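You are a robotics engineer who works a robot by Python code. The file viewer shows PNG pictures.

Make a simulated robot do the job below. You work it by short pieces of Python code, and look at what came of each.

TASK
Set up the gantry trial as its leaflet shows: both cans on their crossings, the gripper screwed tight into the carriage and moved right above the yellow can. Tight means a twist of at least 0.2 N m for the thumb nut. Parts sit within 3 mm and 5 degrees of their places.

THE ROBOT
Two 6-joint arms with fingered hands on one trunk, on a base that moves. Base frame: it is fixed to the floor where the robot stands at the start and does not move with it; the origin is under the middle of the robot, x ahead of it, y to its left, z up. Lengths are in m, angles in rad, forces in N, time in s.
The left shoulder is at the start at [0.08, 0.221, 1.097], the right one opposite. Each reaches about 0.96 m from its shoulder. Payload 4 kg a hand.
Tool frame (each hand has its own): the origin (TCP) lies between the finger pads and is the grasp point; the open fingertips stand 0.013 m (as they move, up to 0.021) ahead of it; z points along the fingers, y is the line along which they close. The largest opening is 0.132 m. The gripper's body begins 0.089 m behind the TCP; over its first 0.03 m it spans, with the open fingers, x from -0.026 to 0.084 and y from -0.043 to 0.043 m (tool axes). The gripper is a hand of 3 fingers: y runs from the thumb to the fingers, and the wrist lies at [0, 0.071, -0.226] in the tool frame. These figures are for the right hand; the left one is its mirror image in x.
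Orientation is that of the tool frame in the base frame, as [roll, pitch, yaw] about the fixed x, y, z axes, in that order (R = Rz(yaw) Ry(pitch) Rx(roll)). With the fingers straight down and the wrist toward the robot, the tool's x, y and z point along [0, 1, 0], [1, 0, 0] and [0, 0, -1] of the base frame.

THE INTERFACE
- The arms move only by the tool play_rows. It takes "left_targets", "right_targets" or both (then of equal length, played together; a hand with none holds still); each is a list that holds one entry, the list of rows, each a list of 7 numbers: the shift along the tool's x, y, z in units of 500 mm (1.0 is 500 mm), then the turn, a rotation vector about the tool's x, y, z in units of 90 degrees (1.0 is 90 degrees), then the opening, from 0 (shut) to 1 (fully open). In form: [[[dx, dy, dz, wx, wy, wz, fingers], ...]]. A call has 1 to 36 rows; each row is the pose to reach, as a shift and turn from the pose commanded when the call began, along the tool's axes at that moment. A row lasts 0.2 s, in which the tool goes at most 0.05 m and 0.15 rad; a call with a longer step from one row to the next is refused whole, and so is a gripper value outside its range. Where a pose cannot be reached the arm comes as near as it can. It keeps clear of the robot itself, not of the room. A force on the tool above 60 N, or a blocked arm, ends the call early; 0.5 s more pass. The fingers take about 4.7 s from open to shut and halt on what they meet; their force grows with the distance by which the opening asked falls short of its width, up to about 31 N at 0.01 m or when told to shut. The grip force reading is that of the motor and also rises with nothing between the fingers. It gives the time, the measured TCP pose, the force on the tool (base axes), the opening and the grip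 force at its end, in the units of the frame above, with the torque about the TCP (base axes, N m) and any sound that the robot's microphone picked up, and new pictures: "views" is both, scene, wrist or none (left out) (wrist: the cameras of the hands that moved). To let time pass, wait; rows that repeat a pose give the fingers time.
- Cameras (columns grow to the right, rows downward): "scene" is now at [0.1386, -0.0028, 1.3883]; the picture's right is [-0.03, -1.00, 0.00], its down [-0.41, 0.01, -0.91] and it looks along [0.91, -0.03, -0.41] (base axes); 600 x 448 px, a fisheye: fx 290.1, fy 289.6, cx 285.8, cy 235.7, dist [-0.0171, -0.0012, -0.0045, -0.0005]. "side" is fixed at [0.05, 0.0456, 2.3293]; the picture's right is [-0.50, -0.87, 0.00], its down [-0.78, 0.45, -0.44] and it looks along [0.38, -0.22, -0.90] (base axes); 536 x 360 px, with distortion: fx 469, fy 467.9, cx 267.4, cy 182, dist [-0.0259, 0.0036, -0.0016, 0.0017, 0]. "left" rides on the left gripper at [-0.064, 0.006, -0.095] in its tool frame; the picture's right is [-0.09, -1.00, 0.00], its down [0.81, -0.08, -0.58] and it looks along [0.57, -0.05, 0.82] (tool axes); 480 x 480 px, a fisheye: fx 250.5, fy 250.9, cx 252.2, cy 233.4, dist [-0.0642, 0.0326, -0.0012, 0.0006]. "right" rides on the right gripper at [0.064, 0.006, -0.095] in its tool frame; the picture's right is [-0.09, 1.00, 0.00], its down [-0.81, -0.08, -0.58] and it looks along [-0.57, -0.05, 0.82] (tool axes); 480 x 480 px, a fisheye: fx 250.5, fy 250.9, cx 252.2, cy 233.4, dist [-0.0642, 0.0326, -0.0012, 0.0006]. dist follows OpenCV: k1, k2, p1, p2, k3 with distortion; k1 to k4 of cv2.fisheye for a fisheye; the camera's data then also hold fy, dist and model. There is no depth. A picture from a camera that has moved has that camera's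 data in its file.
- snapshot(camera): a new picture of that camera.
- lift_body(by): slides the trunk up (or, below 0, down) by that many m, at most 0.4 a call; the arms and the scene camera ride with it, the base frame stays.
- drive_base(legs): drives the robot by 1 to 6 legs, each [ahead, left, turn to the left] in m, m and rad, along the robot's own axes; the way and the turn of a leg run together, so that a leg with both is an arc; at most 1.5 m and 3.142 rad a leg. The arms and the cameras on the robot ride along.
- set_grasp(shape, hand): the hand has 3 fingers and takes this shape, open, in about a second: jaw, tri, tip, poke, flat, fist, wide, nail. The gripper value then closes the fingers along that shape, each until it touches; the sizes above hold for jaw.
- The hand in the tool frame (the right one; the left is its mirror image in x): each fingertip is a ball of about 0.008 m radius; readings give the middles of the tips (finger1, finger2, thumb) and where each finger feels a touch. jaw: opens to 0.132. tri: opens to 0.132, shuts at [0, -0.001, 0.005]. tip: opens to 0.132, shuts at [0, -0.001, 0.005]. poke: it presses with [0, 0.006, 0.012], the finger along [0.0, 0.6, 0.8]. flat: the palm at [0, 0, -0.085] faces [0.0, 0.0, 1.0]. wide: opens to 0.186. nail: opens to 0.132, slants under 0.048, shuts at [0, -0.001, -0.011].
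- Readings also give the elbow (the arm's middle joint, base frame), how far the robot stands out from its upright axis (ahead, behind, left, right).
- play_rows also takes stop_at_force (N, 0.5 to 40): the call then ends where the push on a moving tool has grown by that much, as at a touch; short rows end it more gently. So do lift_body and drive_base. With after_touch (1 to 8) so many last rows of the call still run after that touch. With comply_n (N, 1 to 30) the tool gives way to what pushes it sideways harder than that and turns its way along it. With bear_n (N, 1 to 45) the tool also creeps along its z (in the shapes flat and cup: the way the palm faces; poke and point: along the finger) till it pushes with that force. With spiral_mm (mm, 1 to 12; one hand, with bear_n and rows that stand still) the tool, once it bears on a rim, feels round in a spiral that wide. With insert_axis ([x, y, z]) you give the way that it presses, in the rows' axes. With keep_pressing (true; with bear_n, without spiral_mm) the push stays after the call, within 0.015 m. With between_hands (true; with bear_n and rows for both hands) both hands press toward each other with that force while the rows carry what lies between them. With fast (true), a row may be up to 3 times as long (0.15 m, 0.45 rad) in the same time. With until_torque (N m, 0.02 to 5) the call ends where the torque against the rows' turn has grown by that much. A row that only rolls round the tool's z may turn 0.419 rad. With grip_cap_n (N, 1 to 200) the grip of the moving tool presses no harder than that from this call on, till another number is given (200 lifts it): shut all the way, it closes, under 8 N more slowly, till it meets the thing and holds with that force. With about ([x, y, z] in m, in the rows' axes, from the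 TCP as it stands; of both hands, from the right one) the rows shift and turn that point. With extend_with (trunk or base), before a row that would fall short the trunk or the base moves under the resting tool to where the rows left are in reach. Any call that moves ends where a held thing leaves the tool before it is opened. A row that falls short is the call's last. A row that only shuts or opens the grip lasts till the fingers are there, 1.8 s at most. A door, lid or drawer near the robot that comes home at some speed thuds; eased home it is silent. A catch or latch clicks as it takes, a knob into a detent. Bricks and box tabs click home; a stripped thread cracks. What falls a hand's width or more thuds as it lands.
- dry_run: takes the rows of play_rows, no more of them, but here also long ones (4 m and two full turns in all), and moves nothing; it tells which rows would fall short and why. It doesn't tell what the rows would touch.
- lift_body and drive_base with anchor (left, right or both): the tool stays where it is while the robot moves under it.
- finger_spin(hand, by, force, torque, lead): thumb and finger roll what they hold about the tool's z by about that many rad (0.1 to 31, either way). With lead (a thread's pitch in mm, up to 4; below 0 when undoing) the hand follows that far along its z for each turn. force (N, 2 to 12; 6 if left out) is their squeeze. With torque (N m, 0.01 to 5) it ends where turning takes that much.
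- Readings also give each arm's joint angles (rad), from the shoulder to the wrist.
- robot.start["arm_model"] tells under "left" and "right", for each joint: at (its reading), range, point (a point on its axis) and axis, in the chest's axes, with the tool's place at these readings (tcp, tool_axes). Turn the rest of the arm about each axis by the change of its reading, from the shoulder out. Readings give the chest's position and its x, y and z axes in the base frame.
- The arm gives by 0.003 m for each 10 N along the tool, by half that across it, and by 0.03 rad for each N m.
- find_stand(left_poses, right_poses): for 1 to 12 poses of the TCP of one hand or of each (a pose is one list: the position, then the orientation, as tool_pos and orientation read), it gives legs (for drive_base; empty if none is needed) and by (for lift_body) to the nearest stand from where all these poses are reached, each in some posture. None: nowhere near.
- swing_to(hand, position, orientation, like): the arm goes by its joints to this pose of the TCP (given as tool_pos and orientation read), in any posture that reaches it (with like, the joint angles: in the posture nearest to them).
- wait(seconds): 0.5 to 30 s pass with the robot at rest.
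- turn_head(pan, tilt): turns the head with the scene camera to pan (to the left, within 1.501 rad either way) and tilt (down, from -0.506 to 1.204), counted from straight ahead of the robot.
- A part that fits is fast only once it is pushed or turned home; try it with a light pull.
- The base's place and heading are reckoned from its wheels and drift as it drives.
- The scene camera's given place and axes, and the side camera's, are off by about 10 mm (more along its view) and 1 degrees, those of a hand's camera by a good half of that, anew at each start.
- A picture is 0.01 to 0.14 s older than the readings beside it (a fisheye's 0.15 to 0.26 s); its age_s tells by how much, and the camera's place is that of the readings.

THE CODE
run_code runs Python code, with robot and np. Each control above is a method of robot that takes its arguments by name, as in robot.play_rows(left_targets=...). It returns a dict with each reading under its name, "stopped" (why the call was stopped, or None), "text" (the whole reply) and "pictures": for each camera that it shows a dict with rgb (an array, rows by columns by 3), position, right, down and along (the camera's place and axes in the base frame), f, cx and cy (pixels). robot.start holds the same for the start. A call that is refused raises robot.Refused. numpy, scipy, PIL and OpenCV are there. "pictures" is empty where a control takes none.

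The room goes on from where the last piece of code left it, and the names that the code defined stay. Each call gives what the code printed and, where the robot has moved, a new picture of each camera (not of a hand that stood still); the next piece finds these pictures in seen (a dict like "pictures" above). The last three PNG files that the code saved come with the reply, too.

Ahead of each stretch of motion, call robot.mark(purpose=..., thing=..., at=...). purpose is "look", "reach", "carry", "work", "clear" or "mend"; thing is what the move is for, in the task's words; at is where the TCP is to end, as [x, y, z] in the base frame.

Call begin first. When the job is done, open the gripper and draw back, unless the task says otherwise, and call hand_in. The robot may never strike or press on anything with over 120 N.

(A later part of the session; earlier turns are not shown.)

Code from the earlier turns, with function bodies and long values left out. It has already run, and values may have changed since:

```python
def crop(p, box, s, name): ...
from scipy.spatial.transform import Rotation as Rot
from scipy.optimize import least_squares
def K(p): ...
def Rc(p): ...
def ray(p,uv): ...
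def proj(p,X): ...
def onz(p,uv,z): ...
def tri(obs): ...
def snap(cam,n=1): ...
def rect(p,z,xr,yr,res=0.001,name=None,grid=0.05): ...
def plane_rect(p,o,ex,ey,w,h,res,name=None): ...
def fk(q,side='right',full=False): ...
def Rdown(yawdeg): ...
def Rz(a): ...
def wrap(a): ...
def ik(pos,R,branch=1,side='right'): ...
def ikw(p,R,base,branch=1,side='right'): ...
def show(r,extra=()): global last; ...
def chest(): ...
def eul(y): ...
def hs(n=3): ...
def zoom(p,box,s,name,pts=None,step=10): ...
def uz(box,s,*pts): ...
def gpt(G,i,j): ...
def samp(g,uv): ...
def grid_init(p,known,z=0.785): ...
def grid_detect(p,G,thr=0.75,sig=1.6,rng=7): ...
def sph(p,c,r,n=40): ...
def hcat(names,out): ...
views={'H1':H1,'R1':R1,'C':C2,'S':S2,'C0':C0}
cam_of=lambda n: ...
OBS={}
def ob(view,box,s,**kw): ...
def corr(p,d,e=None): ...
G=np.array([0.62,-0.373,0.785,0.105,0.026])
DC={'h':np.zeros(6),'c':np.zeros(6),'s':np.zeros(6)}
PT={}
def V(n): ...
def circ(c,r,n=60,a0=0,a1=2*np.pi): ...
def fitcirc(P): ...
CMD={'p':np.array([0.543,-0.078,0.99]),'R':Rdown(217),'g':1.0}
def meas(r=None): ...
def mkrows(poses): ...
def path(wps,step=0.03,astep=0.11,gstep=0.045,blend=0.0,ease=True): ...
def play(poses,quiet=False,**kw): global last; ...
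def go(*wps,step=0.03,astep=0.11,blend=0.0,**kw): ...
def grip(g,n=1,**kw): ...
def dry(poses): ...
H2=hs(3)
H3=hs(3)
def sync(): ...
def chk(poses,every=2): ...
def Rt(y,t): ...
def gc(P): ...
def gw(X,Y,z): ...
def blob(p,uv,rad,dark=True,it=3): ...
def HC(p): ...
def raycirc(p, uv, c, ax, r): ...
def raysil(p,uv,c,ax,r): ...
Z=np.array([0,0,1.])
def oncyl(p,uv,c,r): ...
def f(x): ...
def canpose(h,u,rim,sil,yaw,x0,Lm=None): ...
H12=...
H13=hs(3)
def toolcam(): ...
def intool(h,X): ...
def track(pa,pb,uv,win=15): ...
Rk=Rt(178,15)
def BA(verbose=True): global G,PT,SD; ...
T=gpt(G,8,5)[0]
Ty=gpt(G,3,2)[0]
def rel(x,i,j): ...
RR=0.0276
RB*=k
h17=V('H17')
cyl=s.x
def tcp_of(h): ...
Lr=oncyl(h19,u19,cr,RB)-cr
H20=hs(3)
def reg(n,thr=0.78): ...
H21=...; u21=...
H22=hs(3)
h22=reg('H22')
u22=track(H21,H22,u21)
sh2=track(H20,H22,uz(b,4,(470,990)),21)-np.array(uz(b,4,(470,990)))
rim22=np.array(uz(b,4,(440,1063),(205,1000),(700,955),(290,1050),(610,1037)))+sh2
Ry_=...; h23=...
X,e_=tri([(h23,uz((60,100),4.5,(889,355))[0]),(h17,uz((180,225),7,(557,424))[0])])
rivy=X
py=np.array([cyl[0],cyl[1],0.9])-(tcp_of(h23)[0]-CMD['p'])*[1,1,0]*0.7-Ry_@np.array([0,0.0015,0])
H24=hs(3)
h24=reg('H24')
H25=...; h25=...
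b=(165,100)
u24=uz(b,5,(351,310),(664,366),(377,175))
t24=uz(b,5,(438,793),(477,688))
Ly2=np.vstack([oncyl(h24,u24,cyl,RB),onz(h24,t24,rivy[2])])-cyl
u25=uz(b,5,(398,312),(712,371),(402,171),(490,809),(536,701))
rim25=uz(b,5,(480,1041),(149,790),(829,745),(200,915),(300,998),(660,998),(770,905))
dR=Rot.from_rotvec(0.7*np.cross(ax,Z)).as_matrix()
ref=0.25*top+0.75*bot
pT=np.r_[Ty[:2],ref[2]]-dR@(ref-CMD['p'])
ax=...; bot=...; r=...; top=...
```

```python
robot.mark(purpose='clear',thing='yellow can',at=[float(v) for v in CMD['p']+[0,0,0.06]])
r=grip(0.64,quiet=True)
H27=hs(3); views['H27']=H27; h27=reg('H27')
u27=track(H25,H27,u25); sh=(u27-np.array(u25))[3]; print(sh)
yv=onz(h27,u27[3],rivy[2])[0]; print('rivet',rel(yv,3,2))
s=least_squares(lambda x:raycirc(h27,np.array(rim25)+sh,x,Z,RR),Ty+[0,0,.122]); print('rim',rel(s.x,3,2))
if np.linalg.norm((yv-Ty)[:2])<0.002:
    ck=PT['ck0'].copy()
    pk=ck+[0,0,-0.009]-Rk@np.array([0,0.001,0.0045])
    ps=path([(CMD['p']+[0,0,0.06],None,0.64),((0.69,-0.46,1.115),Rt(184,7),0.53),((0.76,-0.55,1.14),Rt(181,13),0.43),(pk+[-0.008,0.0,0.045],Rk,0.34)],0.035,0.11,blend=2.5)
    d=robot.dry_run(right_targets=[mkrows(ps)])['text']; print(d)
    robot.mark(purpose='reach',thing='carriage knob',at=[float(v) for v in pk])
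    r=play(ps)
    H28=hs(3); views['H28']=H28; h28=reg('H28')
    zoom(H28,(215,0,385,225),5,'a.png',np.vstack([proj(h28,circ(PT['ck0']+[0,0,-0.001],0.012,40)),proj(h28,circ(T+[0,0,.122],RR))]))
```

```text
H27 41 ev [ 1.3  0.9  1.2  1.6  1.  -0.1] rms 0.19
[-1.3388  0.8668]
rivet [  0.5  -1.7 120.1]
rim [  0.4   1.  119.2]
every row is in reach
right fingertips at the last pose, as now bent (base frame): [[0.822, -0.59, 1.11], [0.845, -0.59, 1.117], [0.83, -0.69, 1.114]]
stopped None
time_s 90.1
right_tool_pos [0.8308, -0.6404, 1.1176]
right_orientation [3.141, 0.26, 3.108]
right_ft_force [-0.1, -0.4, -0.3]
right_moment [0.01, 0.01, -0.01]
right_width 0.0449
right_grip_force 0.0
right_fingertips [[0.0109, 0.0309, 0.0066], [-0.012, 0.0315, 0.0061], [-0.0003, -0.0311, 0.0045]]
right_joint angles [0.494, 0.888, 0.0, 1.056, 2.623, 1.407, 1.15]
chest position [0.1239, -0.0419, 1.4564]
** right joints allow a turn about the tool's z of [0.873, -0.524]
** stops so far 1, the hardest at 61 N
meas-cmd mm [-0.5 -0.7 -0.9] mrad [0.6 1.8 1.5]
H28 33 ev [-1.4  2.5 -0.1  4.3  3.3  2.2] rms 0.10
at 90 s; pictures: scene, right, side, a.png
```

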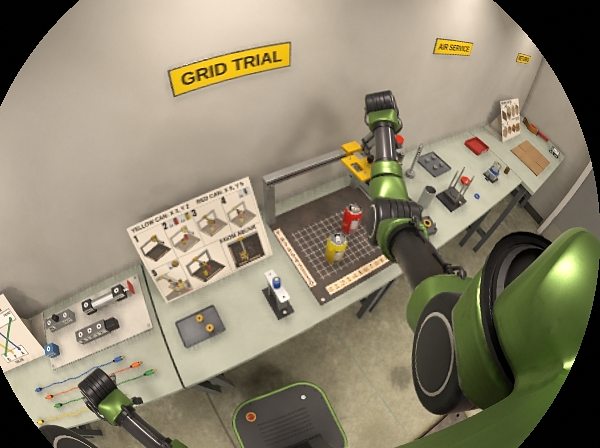

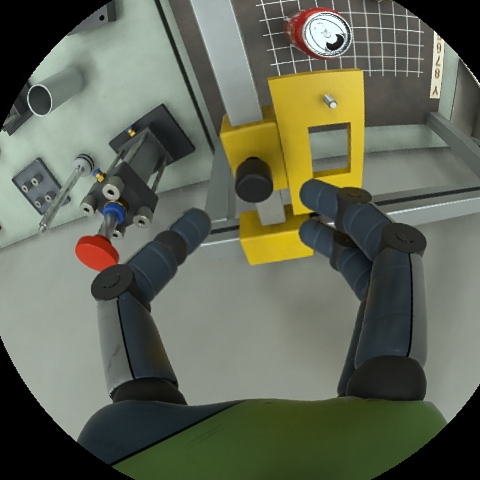

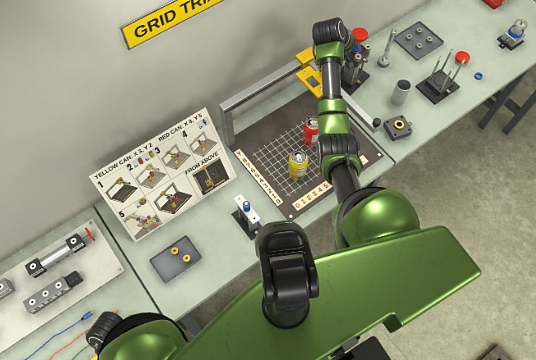

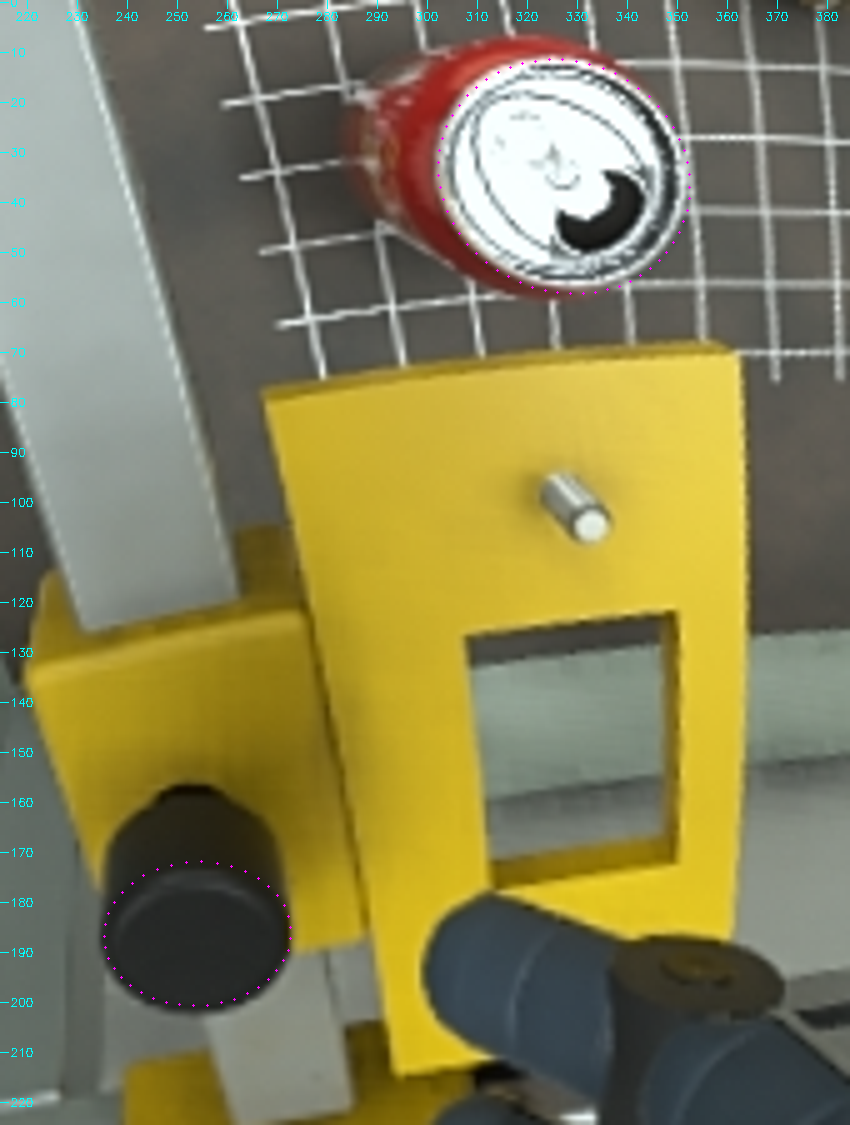

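```python
print(tcp_of(h28)[0]-CMD['p'])
pk2=pk-0.7*(tcp_of(h28)[0]-CMD['p'])
r=go((pk2,None,0.28),step=0.012,stop_at_force=5)
H29=hs(3); views['H29']=H29; h29=reg('H29')
zoom(H29,(170,50,420,310),4,'a.png',np.vstack([proj(h29,circ(PT['ck0']+[0,0,-0.001],0.012,40)),proj(h29,[PT[k] for k in ('cpn0','cpr0','wnl0','wnr0','wfl0','wfr0')])]))
```

```text
[-0.0013  0.0012  0.001 ]
stopped None
time_s 93.4
right_tool_pos [0.84, -0.6396, 1.0729]
right_orientation [-3.14, 0.262, 3.107]
right_ft_force [-0.3, -0.6, 0.0]
right_moment [0.01, -0.02, -0.04]
right_width 0.0376
right_grip_force 0.2
right_fingertips [[0.0119, 0.0271, 0.0049], [-0.0116, 0.0265, 0.0052], [-0.0005, -0.0272, 0.0036]]
right_joint angles [0.485, 0.881, 0.0, 0.934, 2.604, 1.299, 1.223]
chest position [0.124, -0.0419, 1.4564]
** right joints allow a turn about the tool's z of [0.698, -0.524]
** stops so far 1, the hardest at 61 N
meas-cmd mm [-0.2  1.   0.1] mrad [-1.5 -0.1 -0.1]
H29 24 ev [-0.  -0.2  0.8 -0.3 -0.2 -0.1] rms 0.10
at 93 s; pictures: scene, right, side, a.png
```

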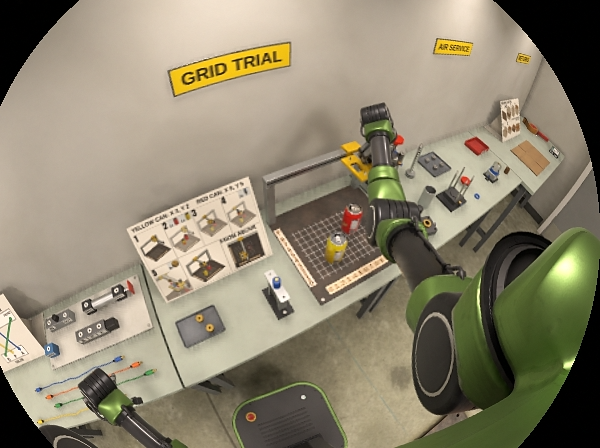

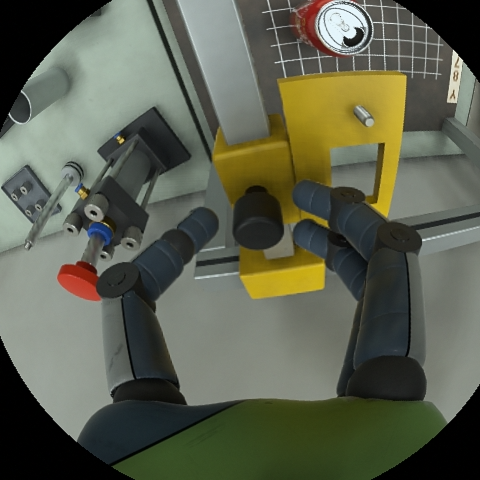

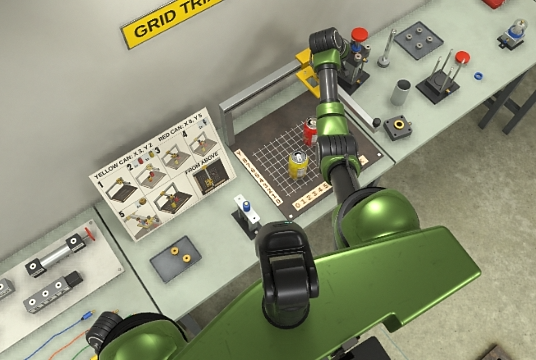

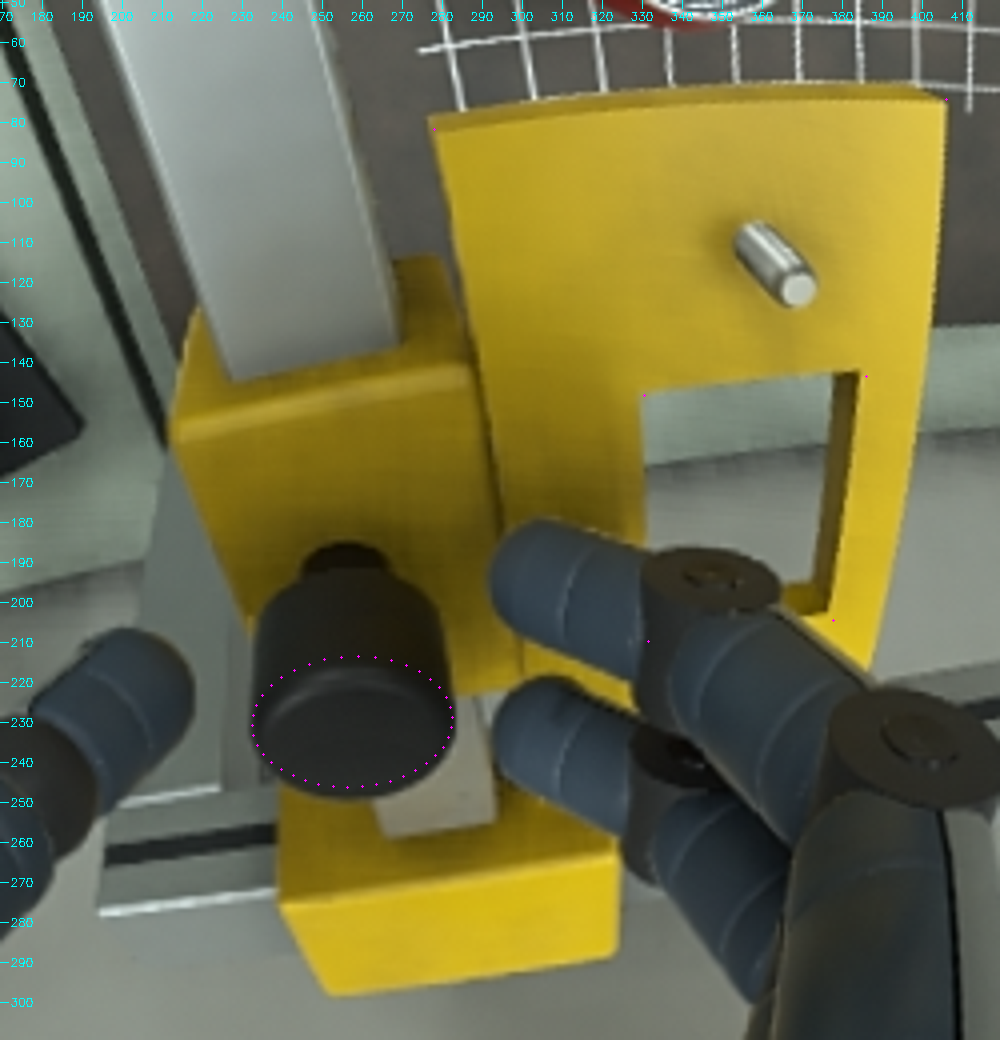

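```python
b=(170,50)
for z in (1.049,1.052): print(gc(onz(h29,uz(b,4,(753,240),(640,390),(861,369),(829,613),(432,131),(947,100)),z)))
ob('H29',b,4,cpn0=(947,100),cpr0=(432,131),wnr0=(640,390),wnl0=(861,369),wfl0=(829,613),snt0=(797,289))
ob('H18',(215,85),7,snt0=(828,126)); ob('H28',(215,0),5,snt0=(592,526),cpn0=(741,354),cpr0=(266,401),wnr0=(465,636),wnl0=(679,610),wfl0=(678,863))
eX=gw(1,0,0)-gw(0,0,0); eY=gw(0,1,0)-gw(0,0,0)
p=CMD['p']+[0.001,0,0]
r=play([(p,CMD['R'],0.25),(p,CMD['R'],0)],grip_cap_n=22)
D=(3*G[4]-0.2455)*eX+(2*G[4]-0.198)*eY; pk0=CMD['p'].copy()
robot.mark(purpose='work',thing='carriage',at=[float(v) for v in pk0+D])
r=go((pk0+0.1*D,None),step=0.005,stop_at_force=18)
```

```text
[[0.2442 0.158  1.049 ]
 [0.2598 0.1777 1.049 ]
 [0.228  0.178  1.049 ]
 [0.228  0.2238 1.049 ]
 [0.2798 0.1398 1.049 ]
 [0.2174 0.1399 1.049 ]]
[[0.2453 0.1566 1.052 ]
 [0.2605 0.1758 1.052 ]
 [0.2296 0.176  1.052 ]
 [0.2296 0.2206 1.052 ]
 [0.2799 0.139  1.052 ]
 [0.2194 0.139  1.052 ]]
stopped None
time_s 95.5
right_tool_pos [0.8404, -0.64, 1.0721]
right_orientation [3.141, 0.262, 3.108]
right_ft_force [0.0, 0.4, -0.3]
right_moment [0.04, 0.04, -0.02]
right_width 0.0188
right_grip_force 15.3
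right_fingertips [[0.0117, 0.017, 0.0052], [-0.0125, 0.0126, 0.0048], [-0.0002, -0.018, 0.0027]]
right_joint angles [0.485, 0.885, 0.0, 0.923, 2.604, 1.295, 1.227]
chest position [0.1243, -0.0418, 1.4564]
** right_touch [[0.0079, 0.0108, 0.0053], [-0.0075, 0.0089, 0.0039], [-0.0003, -0.0127, 0.0026]]
** right joints allow a turn about the tool's z of [0.698, -0.524]
** stops so far 1, the hardest at 61 N
meas-cmd mm [-0.8  0.6 -0.7] mrad [ 0.6 -0.2  1.5]
stopped None
time_s 97.2
right_tool_pos [0.8247, -0.627, 1.0721]
right_orientation [-3.138, 0.264, 3.107]
right_ft_force [4.0, -3.6, 0.1]
right_moment [0.01, 0.03, -0.04]
right_width 0.0185
right_grip_force 22.1
right_fingertips [[0.0117, 0.015, 0.0049], [-0.0122, 0.0119, 0.0047], [-0.0002, -0.018, 0.0027]]
right_joint angles [0.478, 0.805, 0.0, 1.077, 2.608, 1.358, 1.199]
chest position [0.1268, -0.0421, 1.4557]
** right_touch [[0.0092, 0.0095, 0.0046], [-0.0078, 0.0079, 0.0042], [-0.0008, -0.0126, 0.0028]]
** right joints allow a turn about the tool's z of [1.047, -0.524]
** stops so far 1, the hardest at 61 N
meas-cmd mm [-0.  -1.6 -0.7] mrad [-3.5 -2.1 -0.6]
at 97 s; pictures: scene, right, side
```

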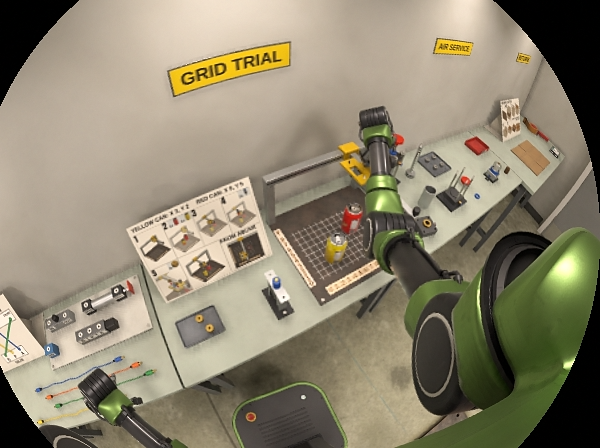

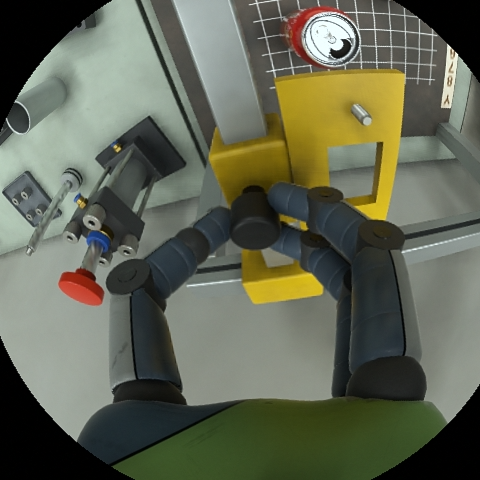

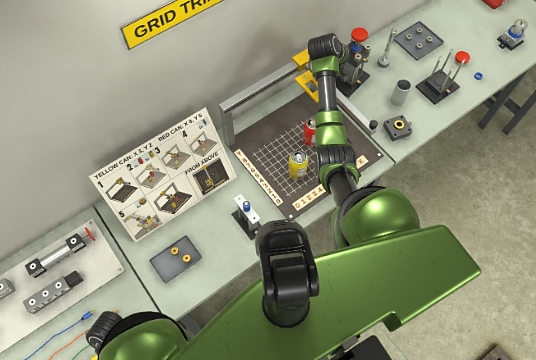

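```python
r=go((pk0+0.985*D,None),step=0.015,blend=2.5)
H30=hs(3); views['H30']=H30; h30=reg('H30')
zoom(H30,(170,30,430,290),4,'a.png',proj(h30,[PT[k]+D for k in ('cpn0','cpr0','wnl0','wnr0','wfl0','wfr0')]))
S5=snap('side',3); C5=snap('scene',3)
```

```text
stopped None
time_s 100.8
right_tool_pos [0.6794, -0.491, 1.0721]
right_orientation [-3.138, 0.264, 3.107]
right_ft_force [4.5, -2.7, -0.2]
right_moment [0.03, -0.01, 0.0]
right_width 0.018
right_grip_force 22.1
right_fingertips [[0.0117, 0.015, 0.0049], [-0.0122, 0.0119, 0.0047], [-0.0002, -0.018, 0.0027]]
right_joint angles [0.36, 0.316, 0.0, 1.915, 2.555, 1.71, 1.103]
chest position [0.1257, -0.0416, 1.4554]
** right_touch [[0.0088, 0.0102, 0.0057], [-0.0086, 0.008, 0.0042], [-0.0001, -0.0115, 0.0027]]
** right joints allow a turn about the tool's z of [0.349, -0.524]
** stops so far 1, the hardest at 61 N
meas-cmd mm [ 0.7 -0.2 -0.7] mrad [-3.5 -2.1 -0.6]
H30 22 ev [ 0.9 -0.5 -1.5  0.5 -2.2  1.9] rms 0.11
at 101 s; pictures: scene, right, side, a.png
```

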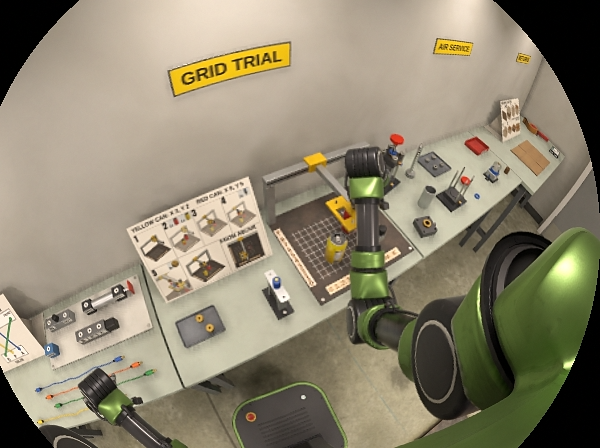

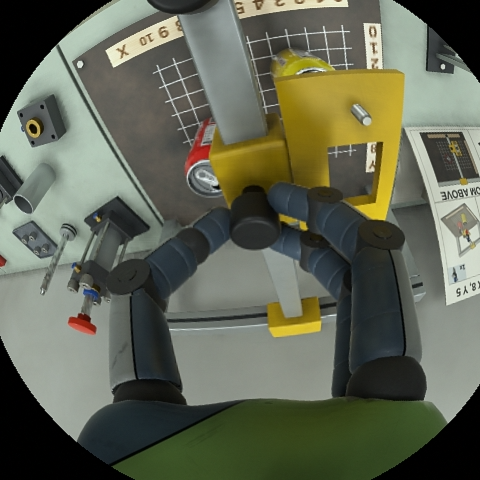

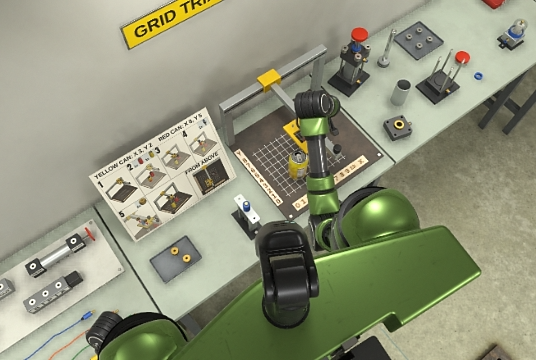

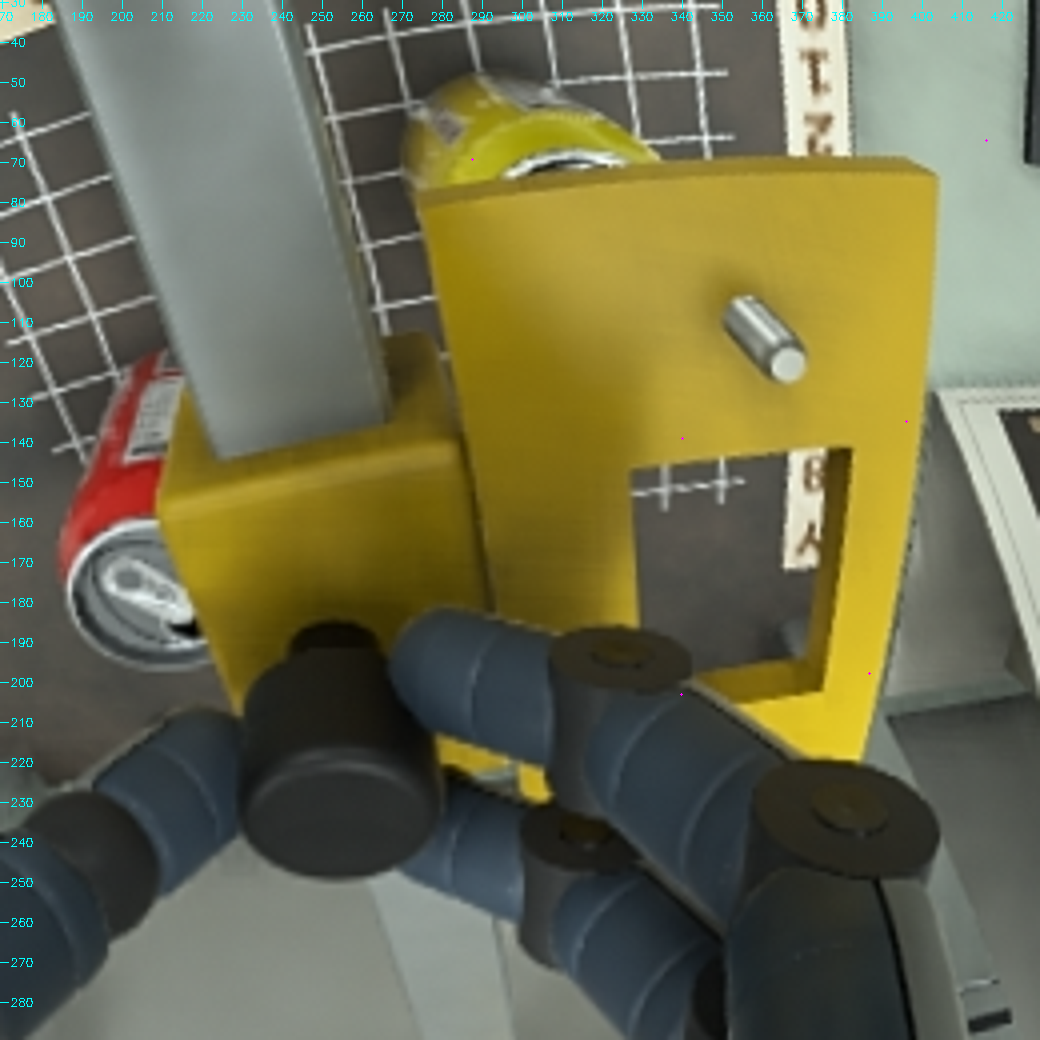

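```python
import io,contextlib,time
for k in [k for k in OBS if k[0] in ('S','C') and k[1] in ('wfl0','wfr0','wnl0','wnr0')]: OBS.pop(k)
t0=time.time(); BA(); print(time.time()-t0)
T=gpt(G,8,5)[0]; Ty=gpt(G,3,2)[0]; eX=gw(1,0,0)-gw(0,0,0); eY=gw(0,1,0)-gw(0,0,0)
h30=V('H30'); b=(170,30)
u30=uz(b,4,(630,469),(853,447),(823,691),(421,210),(937,176),(787,365))
for z in (1.049,1.051,1.053):
    w=gc(onz(h30,u30[:5],z)); print(z,w[:,:2].round(4).tolist(),'centre',(w[0,0]/2+w[1,0]/4+w[2,0]/4-3*G[4])*1000,((w[0,1]+w[1,1])/4+w[2,1]/2-2*G[4])*1000)
```

```text
H1 grid rms 0.14 ev [-0.2  1.2 -0.4 -0.4  1.   0.4]
C grid rms 0.15 ev [ 0.1  0.   0.   0.2  0.4 -0.4]
S grid rms 0.06 ev [-0.   0.1 -0.1  0.   0.1 -0.1]
H8 grid rms 0.19 ev [-0.3 -1.4 -0.2 -0.6 -1.6 -0.2]
H9 grid rms 0.19 ev [-0.7 -0.1  2.2 -4.4  0.3 -1.1]
H10 grid rms 0.20 ev [-0.3 -0.2 -0.4 -0.4 -1.6 -1.6]
H14 grid rms 0.17 ev [-0.2 -0.9 -1.1  1.   0.9 -0.1]
H15 grid rms 0.19 ev [ 0.2  1.  -1.2  1.1  0.2  0.2]
H16 grid rms 0.19 ev [ 0.7 -0.7  1.1 -0.2  0.2  0.1]
H17 grid rms 0.18 ev [-0.3 -0.3 -0.7  0.2  1.   0.8]
H18 grid rms 0.12 ev [-0.8 -0.5 -0.3 -0.9  0.4  0.2]
H11 grid rms 0.15 ev [-0.1 -0.3 -0.  -0.8 -0.6 -1.1]
H19 grid rms 0.21 ev [-0.9 -1.4  1.3 -0.7 -2.4  0.8]
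H20 grid rms 0.20 ev [ 1.7  0.6 -0.6 -0.1 -2.5 -0. ]
H21 grid rms 0.21 ev [ 0.5  1.4 -1.1  0.3 -1.2 -1.5]
H22 grid rms 0.21 ev [ 0.5  1.4 -1.1  0.5 -1.1 -1.6]
H23 grid rms 0.16 ev [ 1.4 -2.1 -0.1 -0.4 -5.3 -2.6]
H24 grid rms 0.19 ev [ 0.1 -0.   1.1 -0.2  1.7  1.6]
H25 grid rms 0.19 ev [ 1.3 -0.1  1.3  0.1  0.4  0.8]
H26 grid rms 0.20 ev [ 0.5  1.3  2.3  1.2  0.6 -0.2]
H27 grid rms 0.19 ev [ 0.5  0.7  0.5  1.1  0.8 -0.1]
H28 grid rms 0.11 ev [-1.6  2.  -0.1  3.6  4.4  2.4]
H29 grid rms 0.10 ev [-0.4 -0.6  0.7 -1.   0.6 -0.4]
H30 grid rms 0.12 ev [ 0.7 -0.5 -1.4 -0.7 -0.9  1.4]
tips [[0.2, 1.0], [-0.7, -0.4], [-2.4, 0.1]]
G [ 0.6075 -0.3603  0.8089  0.1093  0.0254] [0.0007 0.0007 0.0011 0.0014 0.    ]
hand [-0.002   0.0016 -0.01   -0.0018  0.0021 -0.0024] [0.0007 0.0006 0.001  0.0007 0.0011 0.001 ]
bk0 [ 0.5899 -0.6664  1.0674] [3.6 5.3 7.2] grid [ 0.3023 -0.0509]
bolt0 [ 0.531  -0.3234  0.8127] [0.9 1.4 2.4] grid [-0.0451 -0.0721]
bolt1 [ 0.5763 -0.7339  0.8083] [ 4.5  7.5 12.1] grid [ 0.368  -0.0718]
ck0 [ 0.8393 -0.6394  1.079 ] [1.9 0.9 2.2] grid [0.3027 0.2   ]
cpl0 [ 0.8892 -0.5509  1.0512] [5.8 4.3 7.1] grid [0.2201 0.2592]
cpn0 [ 0.7697 -0.5631  1.0529] [0.9 1.  1.4] grid [0.2193 0.1391]
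cpr0 [ 0.7772 -0.623   1.0496] [1.  0.8 2. ] grid [0.2797 0.14  ]
ghf [ 0.6297 -0.1821  0.9279] [1.1 0.9 1.4] grid [-0.1747  0.0415]
ghn [ 0.5464 -0.1914  0.9272] [0.9 1.  1.7] grid [-0.1746 -0.0423]
hexa [ 0.5872 -0.1862  0.9696] [1.2 1.  1.7] grid [-0.1753 -0.0012]
nut1 [0.6169 0.0777 0.8221] [1.1 1.3 1.8] grid [-0.4344  0.0571]
nut2 [0.5734 0.0538 0.8227] [1.  1.2 1.8] grid [-0.4153  0.0112]
sbolt [ 0.5404 -0.192   0.811 ] [0.9 1.  2.2] grid [-0.1746 -0.0483]
snt0 [ 0.7912 -0.5861  1.0639] [1.2 1.1 2.2] grid [0.2445 0.1579]
wfl0 [ 0.8528 -0.5642  1.0523] [1.9 1.4 2.2] grid [0.2294 0.2215]
wnl0 [ 0.809  -0.5682  1.0509] [1.4 1.3 2.3] grid [0.2286 0.1776]
wnr0 [ 0.8152 -0.5979  1.0457] [1.8 1.1 3. ] grid [0.2588 0.1805]
11.186808824539185
1.049 [[0.0964, 0.0358], [0.0646, 0.036], [0.0645, 0.0818], [0.1162, -0.0022], [0.0542, -0.0022]] centre 4.298112087304642 8.069312456733666
1.051 [[0.0969, 0.0345], [0.0657, 0.0347], [0.0656, 0.0797], [0.1163, -0.0028], [0.0555, -0.0028]] centre 5.064687862379847 6.342338405354857
1.053 [[0.0974, 0.0332], [0.0667, 0.0334], [0.0667, 0.0775], [0.1164, -0.0034], [0.0567, -0.0034]] centre 5.831263637455078 4.615364353976012
at 101 s; pictures: none, as the robot has not moved
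```

```python
def regc(p,cam):
    pc_=corr(p,DC[cam]); d=grid_detect(pc_,G,0.7,2,5)
    for it in range(2):
        s=least_squares(lambda e:np.r_[(proj(corr(p,DC[cam],e),gpt(G,d[:,0],d[:,1]))-d[:,2:]).ravel()/0.2,e/np.array([.0008]*3+[.003]*3)],np.zeros(6),loss='soft_l1' if it==0 else 'linear',x_scale=0.001)
        if it==0: d=d[np.abs(s.fun[:-6].reshape(-1,2)).max(1)<2.5]
    print(len(d),np.round(s.x*1000,1)); return corr(p,DC[cam],s.x)
c5=regc(C5,'c'); s5=regc(S5,'s')
W=onz(h30,u30[:5],1.051)
zoom(C5,(320,190,365,240),20,'a.png',proj(c5,W),5); zoom(S5,(278,112,312,156),20,'b.png',proj(s5,W),5)
print(proj(c5,onz(h30,u30[4],1.046)),proj(c5,W[4]),proj(c5,onz(h30,u30[4],1.056)))
```

```text
48 [ 0.2  0.1 -0.2 -0.5  0.9  0.7]
44 [ 0.  -0.1 -0.1 -0.3  0.3  0.8]
[[346.6219 231.4466]] [[348.1032 230.3405]] [[349.5949 229.2255]]
at 101 s; pictures: a.png, b.png
```

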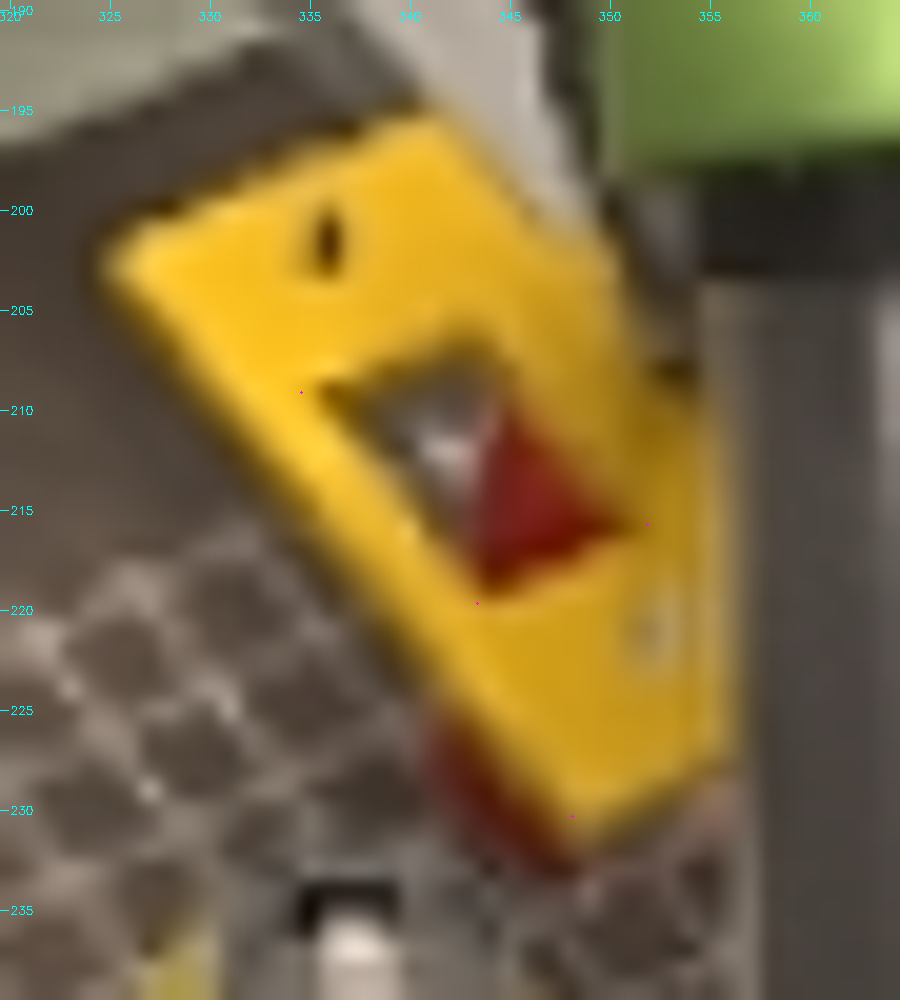

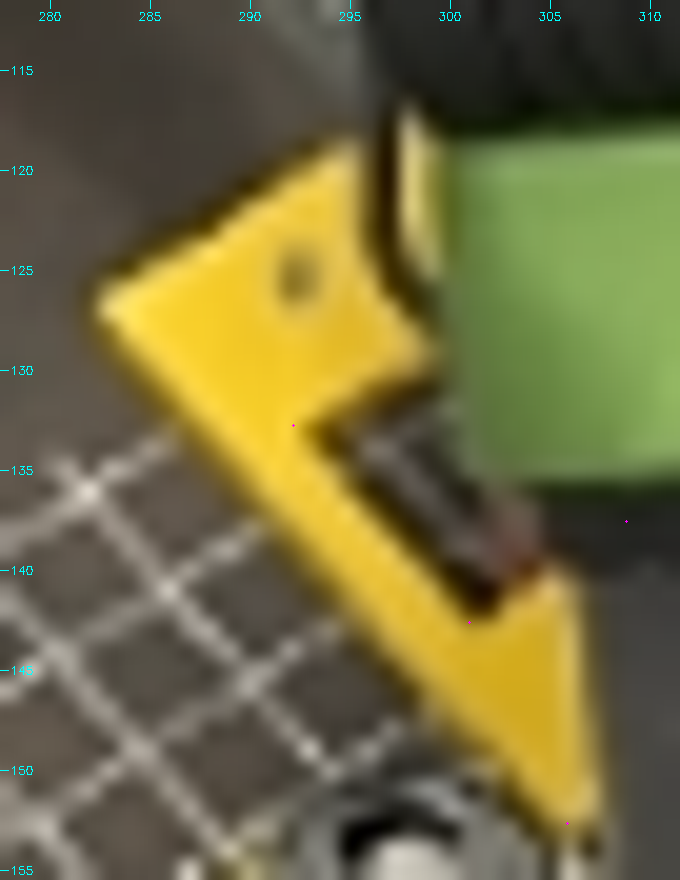

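```python
ZP=1.0515
r=go((CMD['p']-0.0051*eX-0.0062*eY,None),step=0.003)
H31=hs(3); views['H31']=H31; h31=reg('H31')
u31=track(H30,H31,u30,11); print(np.round(u31-np.array(u30),1).tolist())
def carr(h,u):
    w=gc(onz(h,u[:3],ZP)); return np.array([w[0,0]/2+w[1,0]/4+w[2,0]/4-3*G[4],(w[0,1]+w[1,1])/4+w[2,1]/2-2*G[4]])*1000
print(carr(h31,np.array(u30)+(u31-np.array(u30))[5]))
zoom(H31,(170,30,430,290),4,'a.png',proj(h31,[Ty*[1,1,0]+[0,0,ZP]+a*0.0155*eX+b_*0.0225*eY for a in (-1,1) for b_ in (-1,1)]))
```

```text
stopped None
time_s 101.9
right_tool_pos [0.6744, -0.4876, 1.0719]
right_orientation [-3.138, 0.264, 3.107]
right_ft_force [4.1, -3.3, -0.5]
right_moment [-0.02, 0.03, 0.0]
right_width 0.018
right_grip_force 21.8
right_fingertips [[0.0117, 0.015, 0.0049], [-0.0122, 0.0119, 0.0047], [-0.0002, -0.018, 0.0027]]
right_joint angles [0.354, 0.3, 0.0, 1.937, 2.552, 1.719, 1.101]
chest position [0.1256, -0.0416, 1.4554]
** right_touch [[0.0088, 0.0106, 0.0054], [-0.0079, 0.0078, 0.004], [0.0002, -0.012, 0.0032]]
** right joints allow a turn about the tool's z of [0.349, -0.524]
** stops so far 1, the hardest at 61 N
meas-cmd mm [ 2.4 -1.2 -0.9] mrad [-3.5 -2.1 -0.6]
H31 19 ev [ 1.7 -0.3 -1.1 -1.  -1.7  1.4] rms 0.10
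[[0.4, 2.3], [-0.1, 0.0], [-0.0, -0.0], [-3.8, 1.7], [-0.3, 0.0], [-0.1, -0.0]]
[ 0.4799 -0.6123]
at 102 s; pictures: scene, right, side, a.png
```

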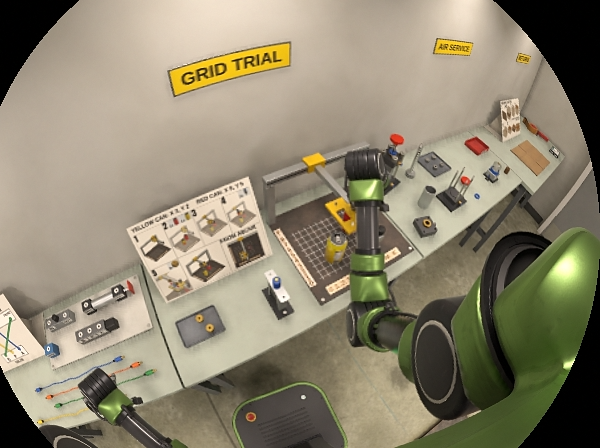

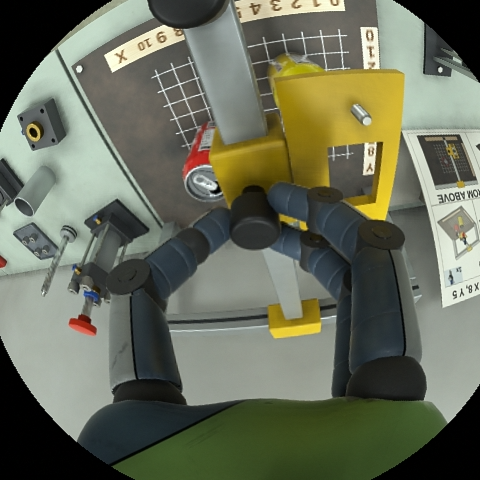

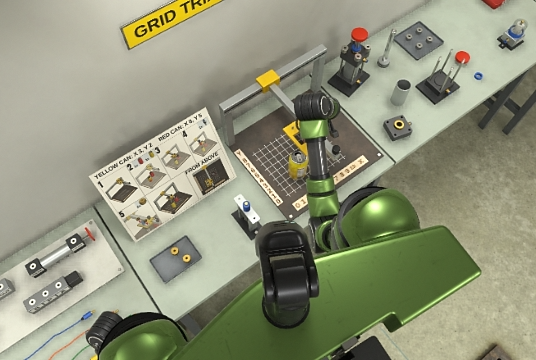

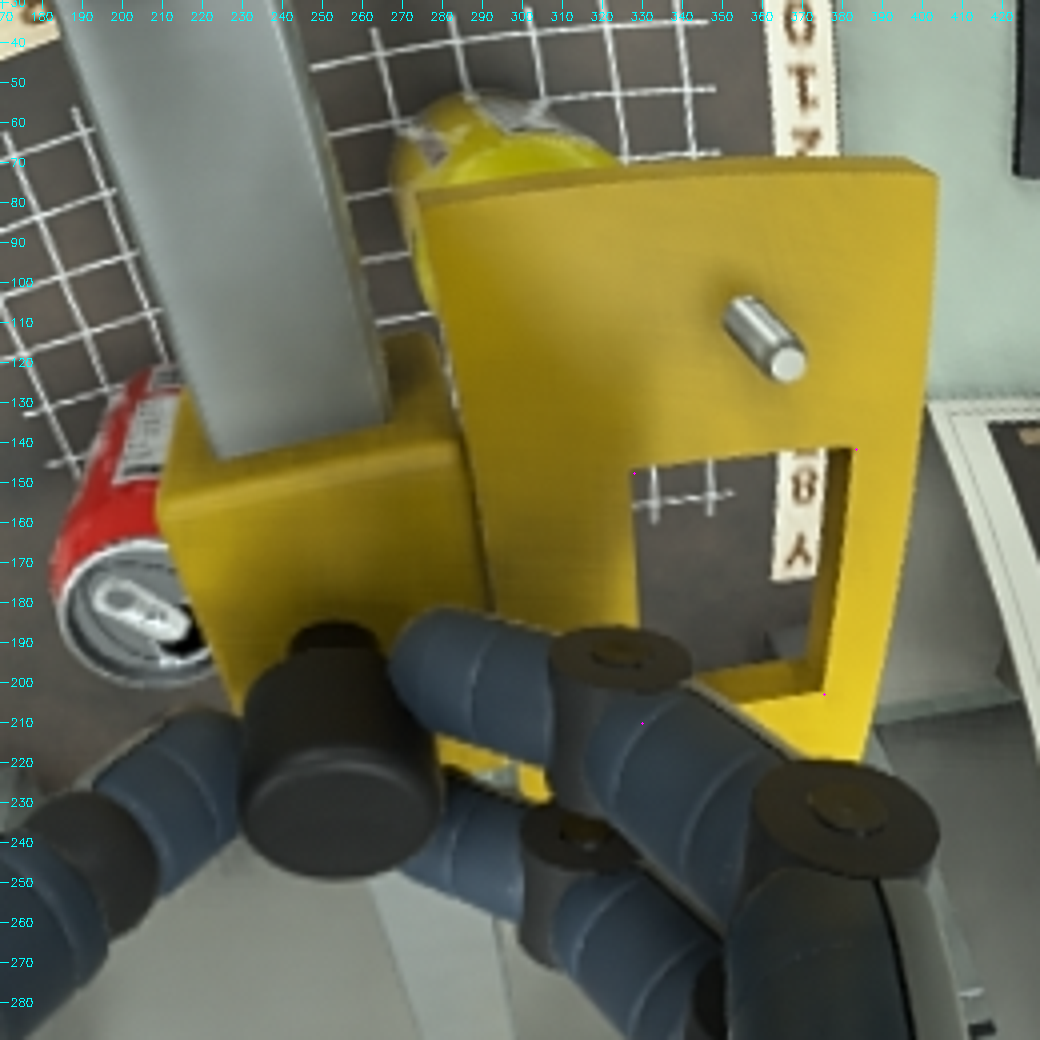

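```python
robot.mark(purpose='clear',thing='carriage',at=[float(v) for v in CMD['p']+[0,0,0.04]])
r=play([(CMD['p']+0.001*eY+0.0007*eX,CMD['R'],0.0),(CMD['p']+0.001*eY+0.0007*eX,CMD['R'],0.33)])
H32=hs(3); views['H32']=H32; h32=reg('H32')
u32=track(H30,H32,u30,11); print(np.round(u32-np.array(u30),1).tolist()); print(carr(h32,np.array(u30)+(u32-np.array(u30))[5]))
for y,t in [(186,0),(200,0),(210,0),(186,12),(196,12),(205,12),(190,20)]:
    print(y,t,end=': ')
    for p in [gw(-0.1747,0,0.95),gw(-0.1747,0,1.0),gw(-0.11,0,0.99),gw(-0.05,0.02,1.12),gw(0.0,0.04,1.19),gw(0.076,0.05,1.19),gw(0.076,0.05,1.08)]:
        q,e,m,el=ikw(p,Rt(y,t),chest()); print('%.2f j%d'%(m.min(),m.argmin()+1),end=' | ')
    print()
zoom(H2,(0,70,170,290),5,'a.png'); zoom(H3,(0,45,150,205),6,'b.png')
zoom(H13,(0,0,180,135),3.5,'t1.png',step=20); zoom(H12,(20,0,210,130),3.5,'t2.png',step=20); hcat(['t1.png','t2.png'],'c.png')
```

```text
stopped None
time_s 104.1
right_tool_pos [0.6737, -0.4864, 1.0722]
right_orientation [-3.138, 0.262, 3.107]
right_ft_force [0.0, -0.3, 0.2]
right_moment [0.01, 0.0, 0.0]
right_width 0.0451
right_grip_force 0.0
right_fingertips [[0.0121, 0.0292, 0.0051], [-0.012, 0.0306, 0.0054], [0.0003, -0.0322, 0.0041]]
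right_joint angles [0.354, 0.302, 0.0, 1.936, 2.552, 1.719, 1.1]
chest position [0.1247, -0.0406, 1.4561]
** right joints allow a turn about the tool's z of [0.349, -0.524]
** stops so far 1, the hardest at 61 N
meas-cmd mm [ 0.6  0.6 -0.6] mrad [-3.5 -0.1 -0.6]
H32 20 ev [-0.5  0.1 -0.7  1.   0.9  1.7] rms 0.10
[[13.4, 2.1], [-3.8, 0.4], [59.9, 102.2], [-5.9, 1.1], [-4.7, 0.6], [-4.4, 0.5]]
[ 0.2341 -1.5175]
186 0: -0.01 j5 | -0.11 j5 | 0.00 j5 | -0.15 j5 | -0.19 j5 | -0.09 j5 | 0.11 j5 | 
200 0: 0.13 j5 | 0.03 j5 | 0.14 j5 | -0.04 j5 | -0.11 j5 | -0.01 j5 | 0.22 j5 | 
210 0: 0.24 j5 | 0.13 j5 | 0.24 j5 | 0.02 j5 | -0.06 j5 | 0.03 j5 | 0.21 j4 | 
186 12: 0.12 j5 | 0.02 j5 | 0.15 j5 | -0.04 j5 | -0.11 j5 | -0.01 j5 | 0.23 j5 | 
196 12: 0.24 j5 | 0.13 j5 | 0.26 j5 | 0.04 j5 | -0.06 j5 | 0.04 j5 | 0.21 j4 | 
205 12: 0.35 j5 | 0.23 j5 | 0.34 j4 | 0.10 j5 | -0.02 j5 | 0.07 j5 | 0.10 j4 | 
190 20: 0.28 j5 | 0.17 j5 | 0.32 j5 | 0.09 j5 | -0.01 j5 | 0.08 j5 | 0.20 j4 |
at 104 s; pictures: scene, right, side, a.png, b.png, c.png
```

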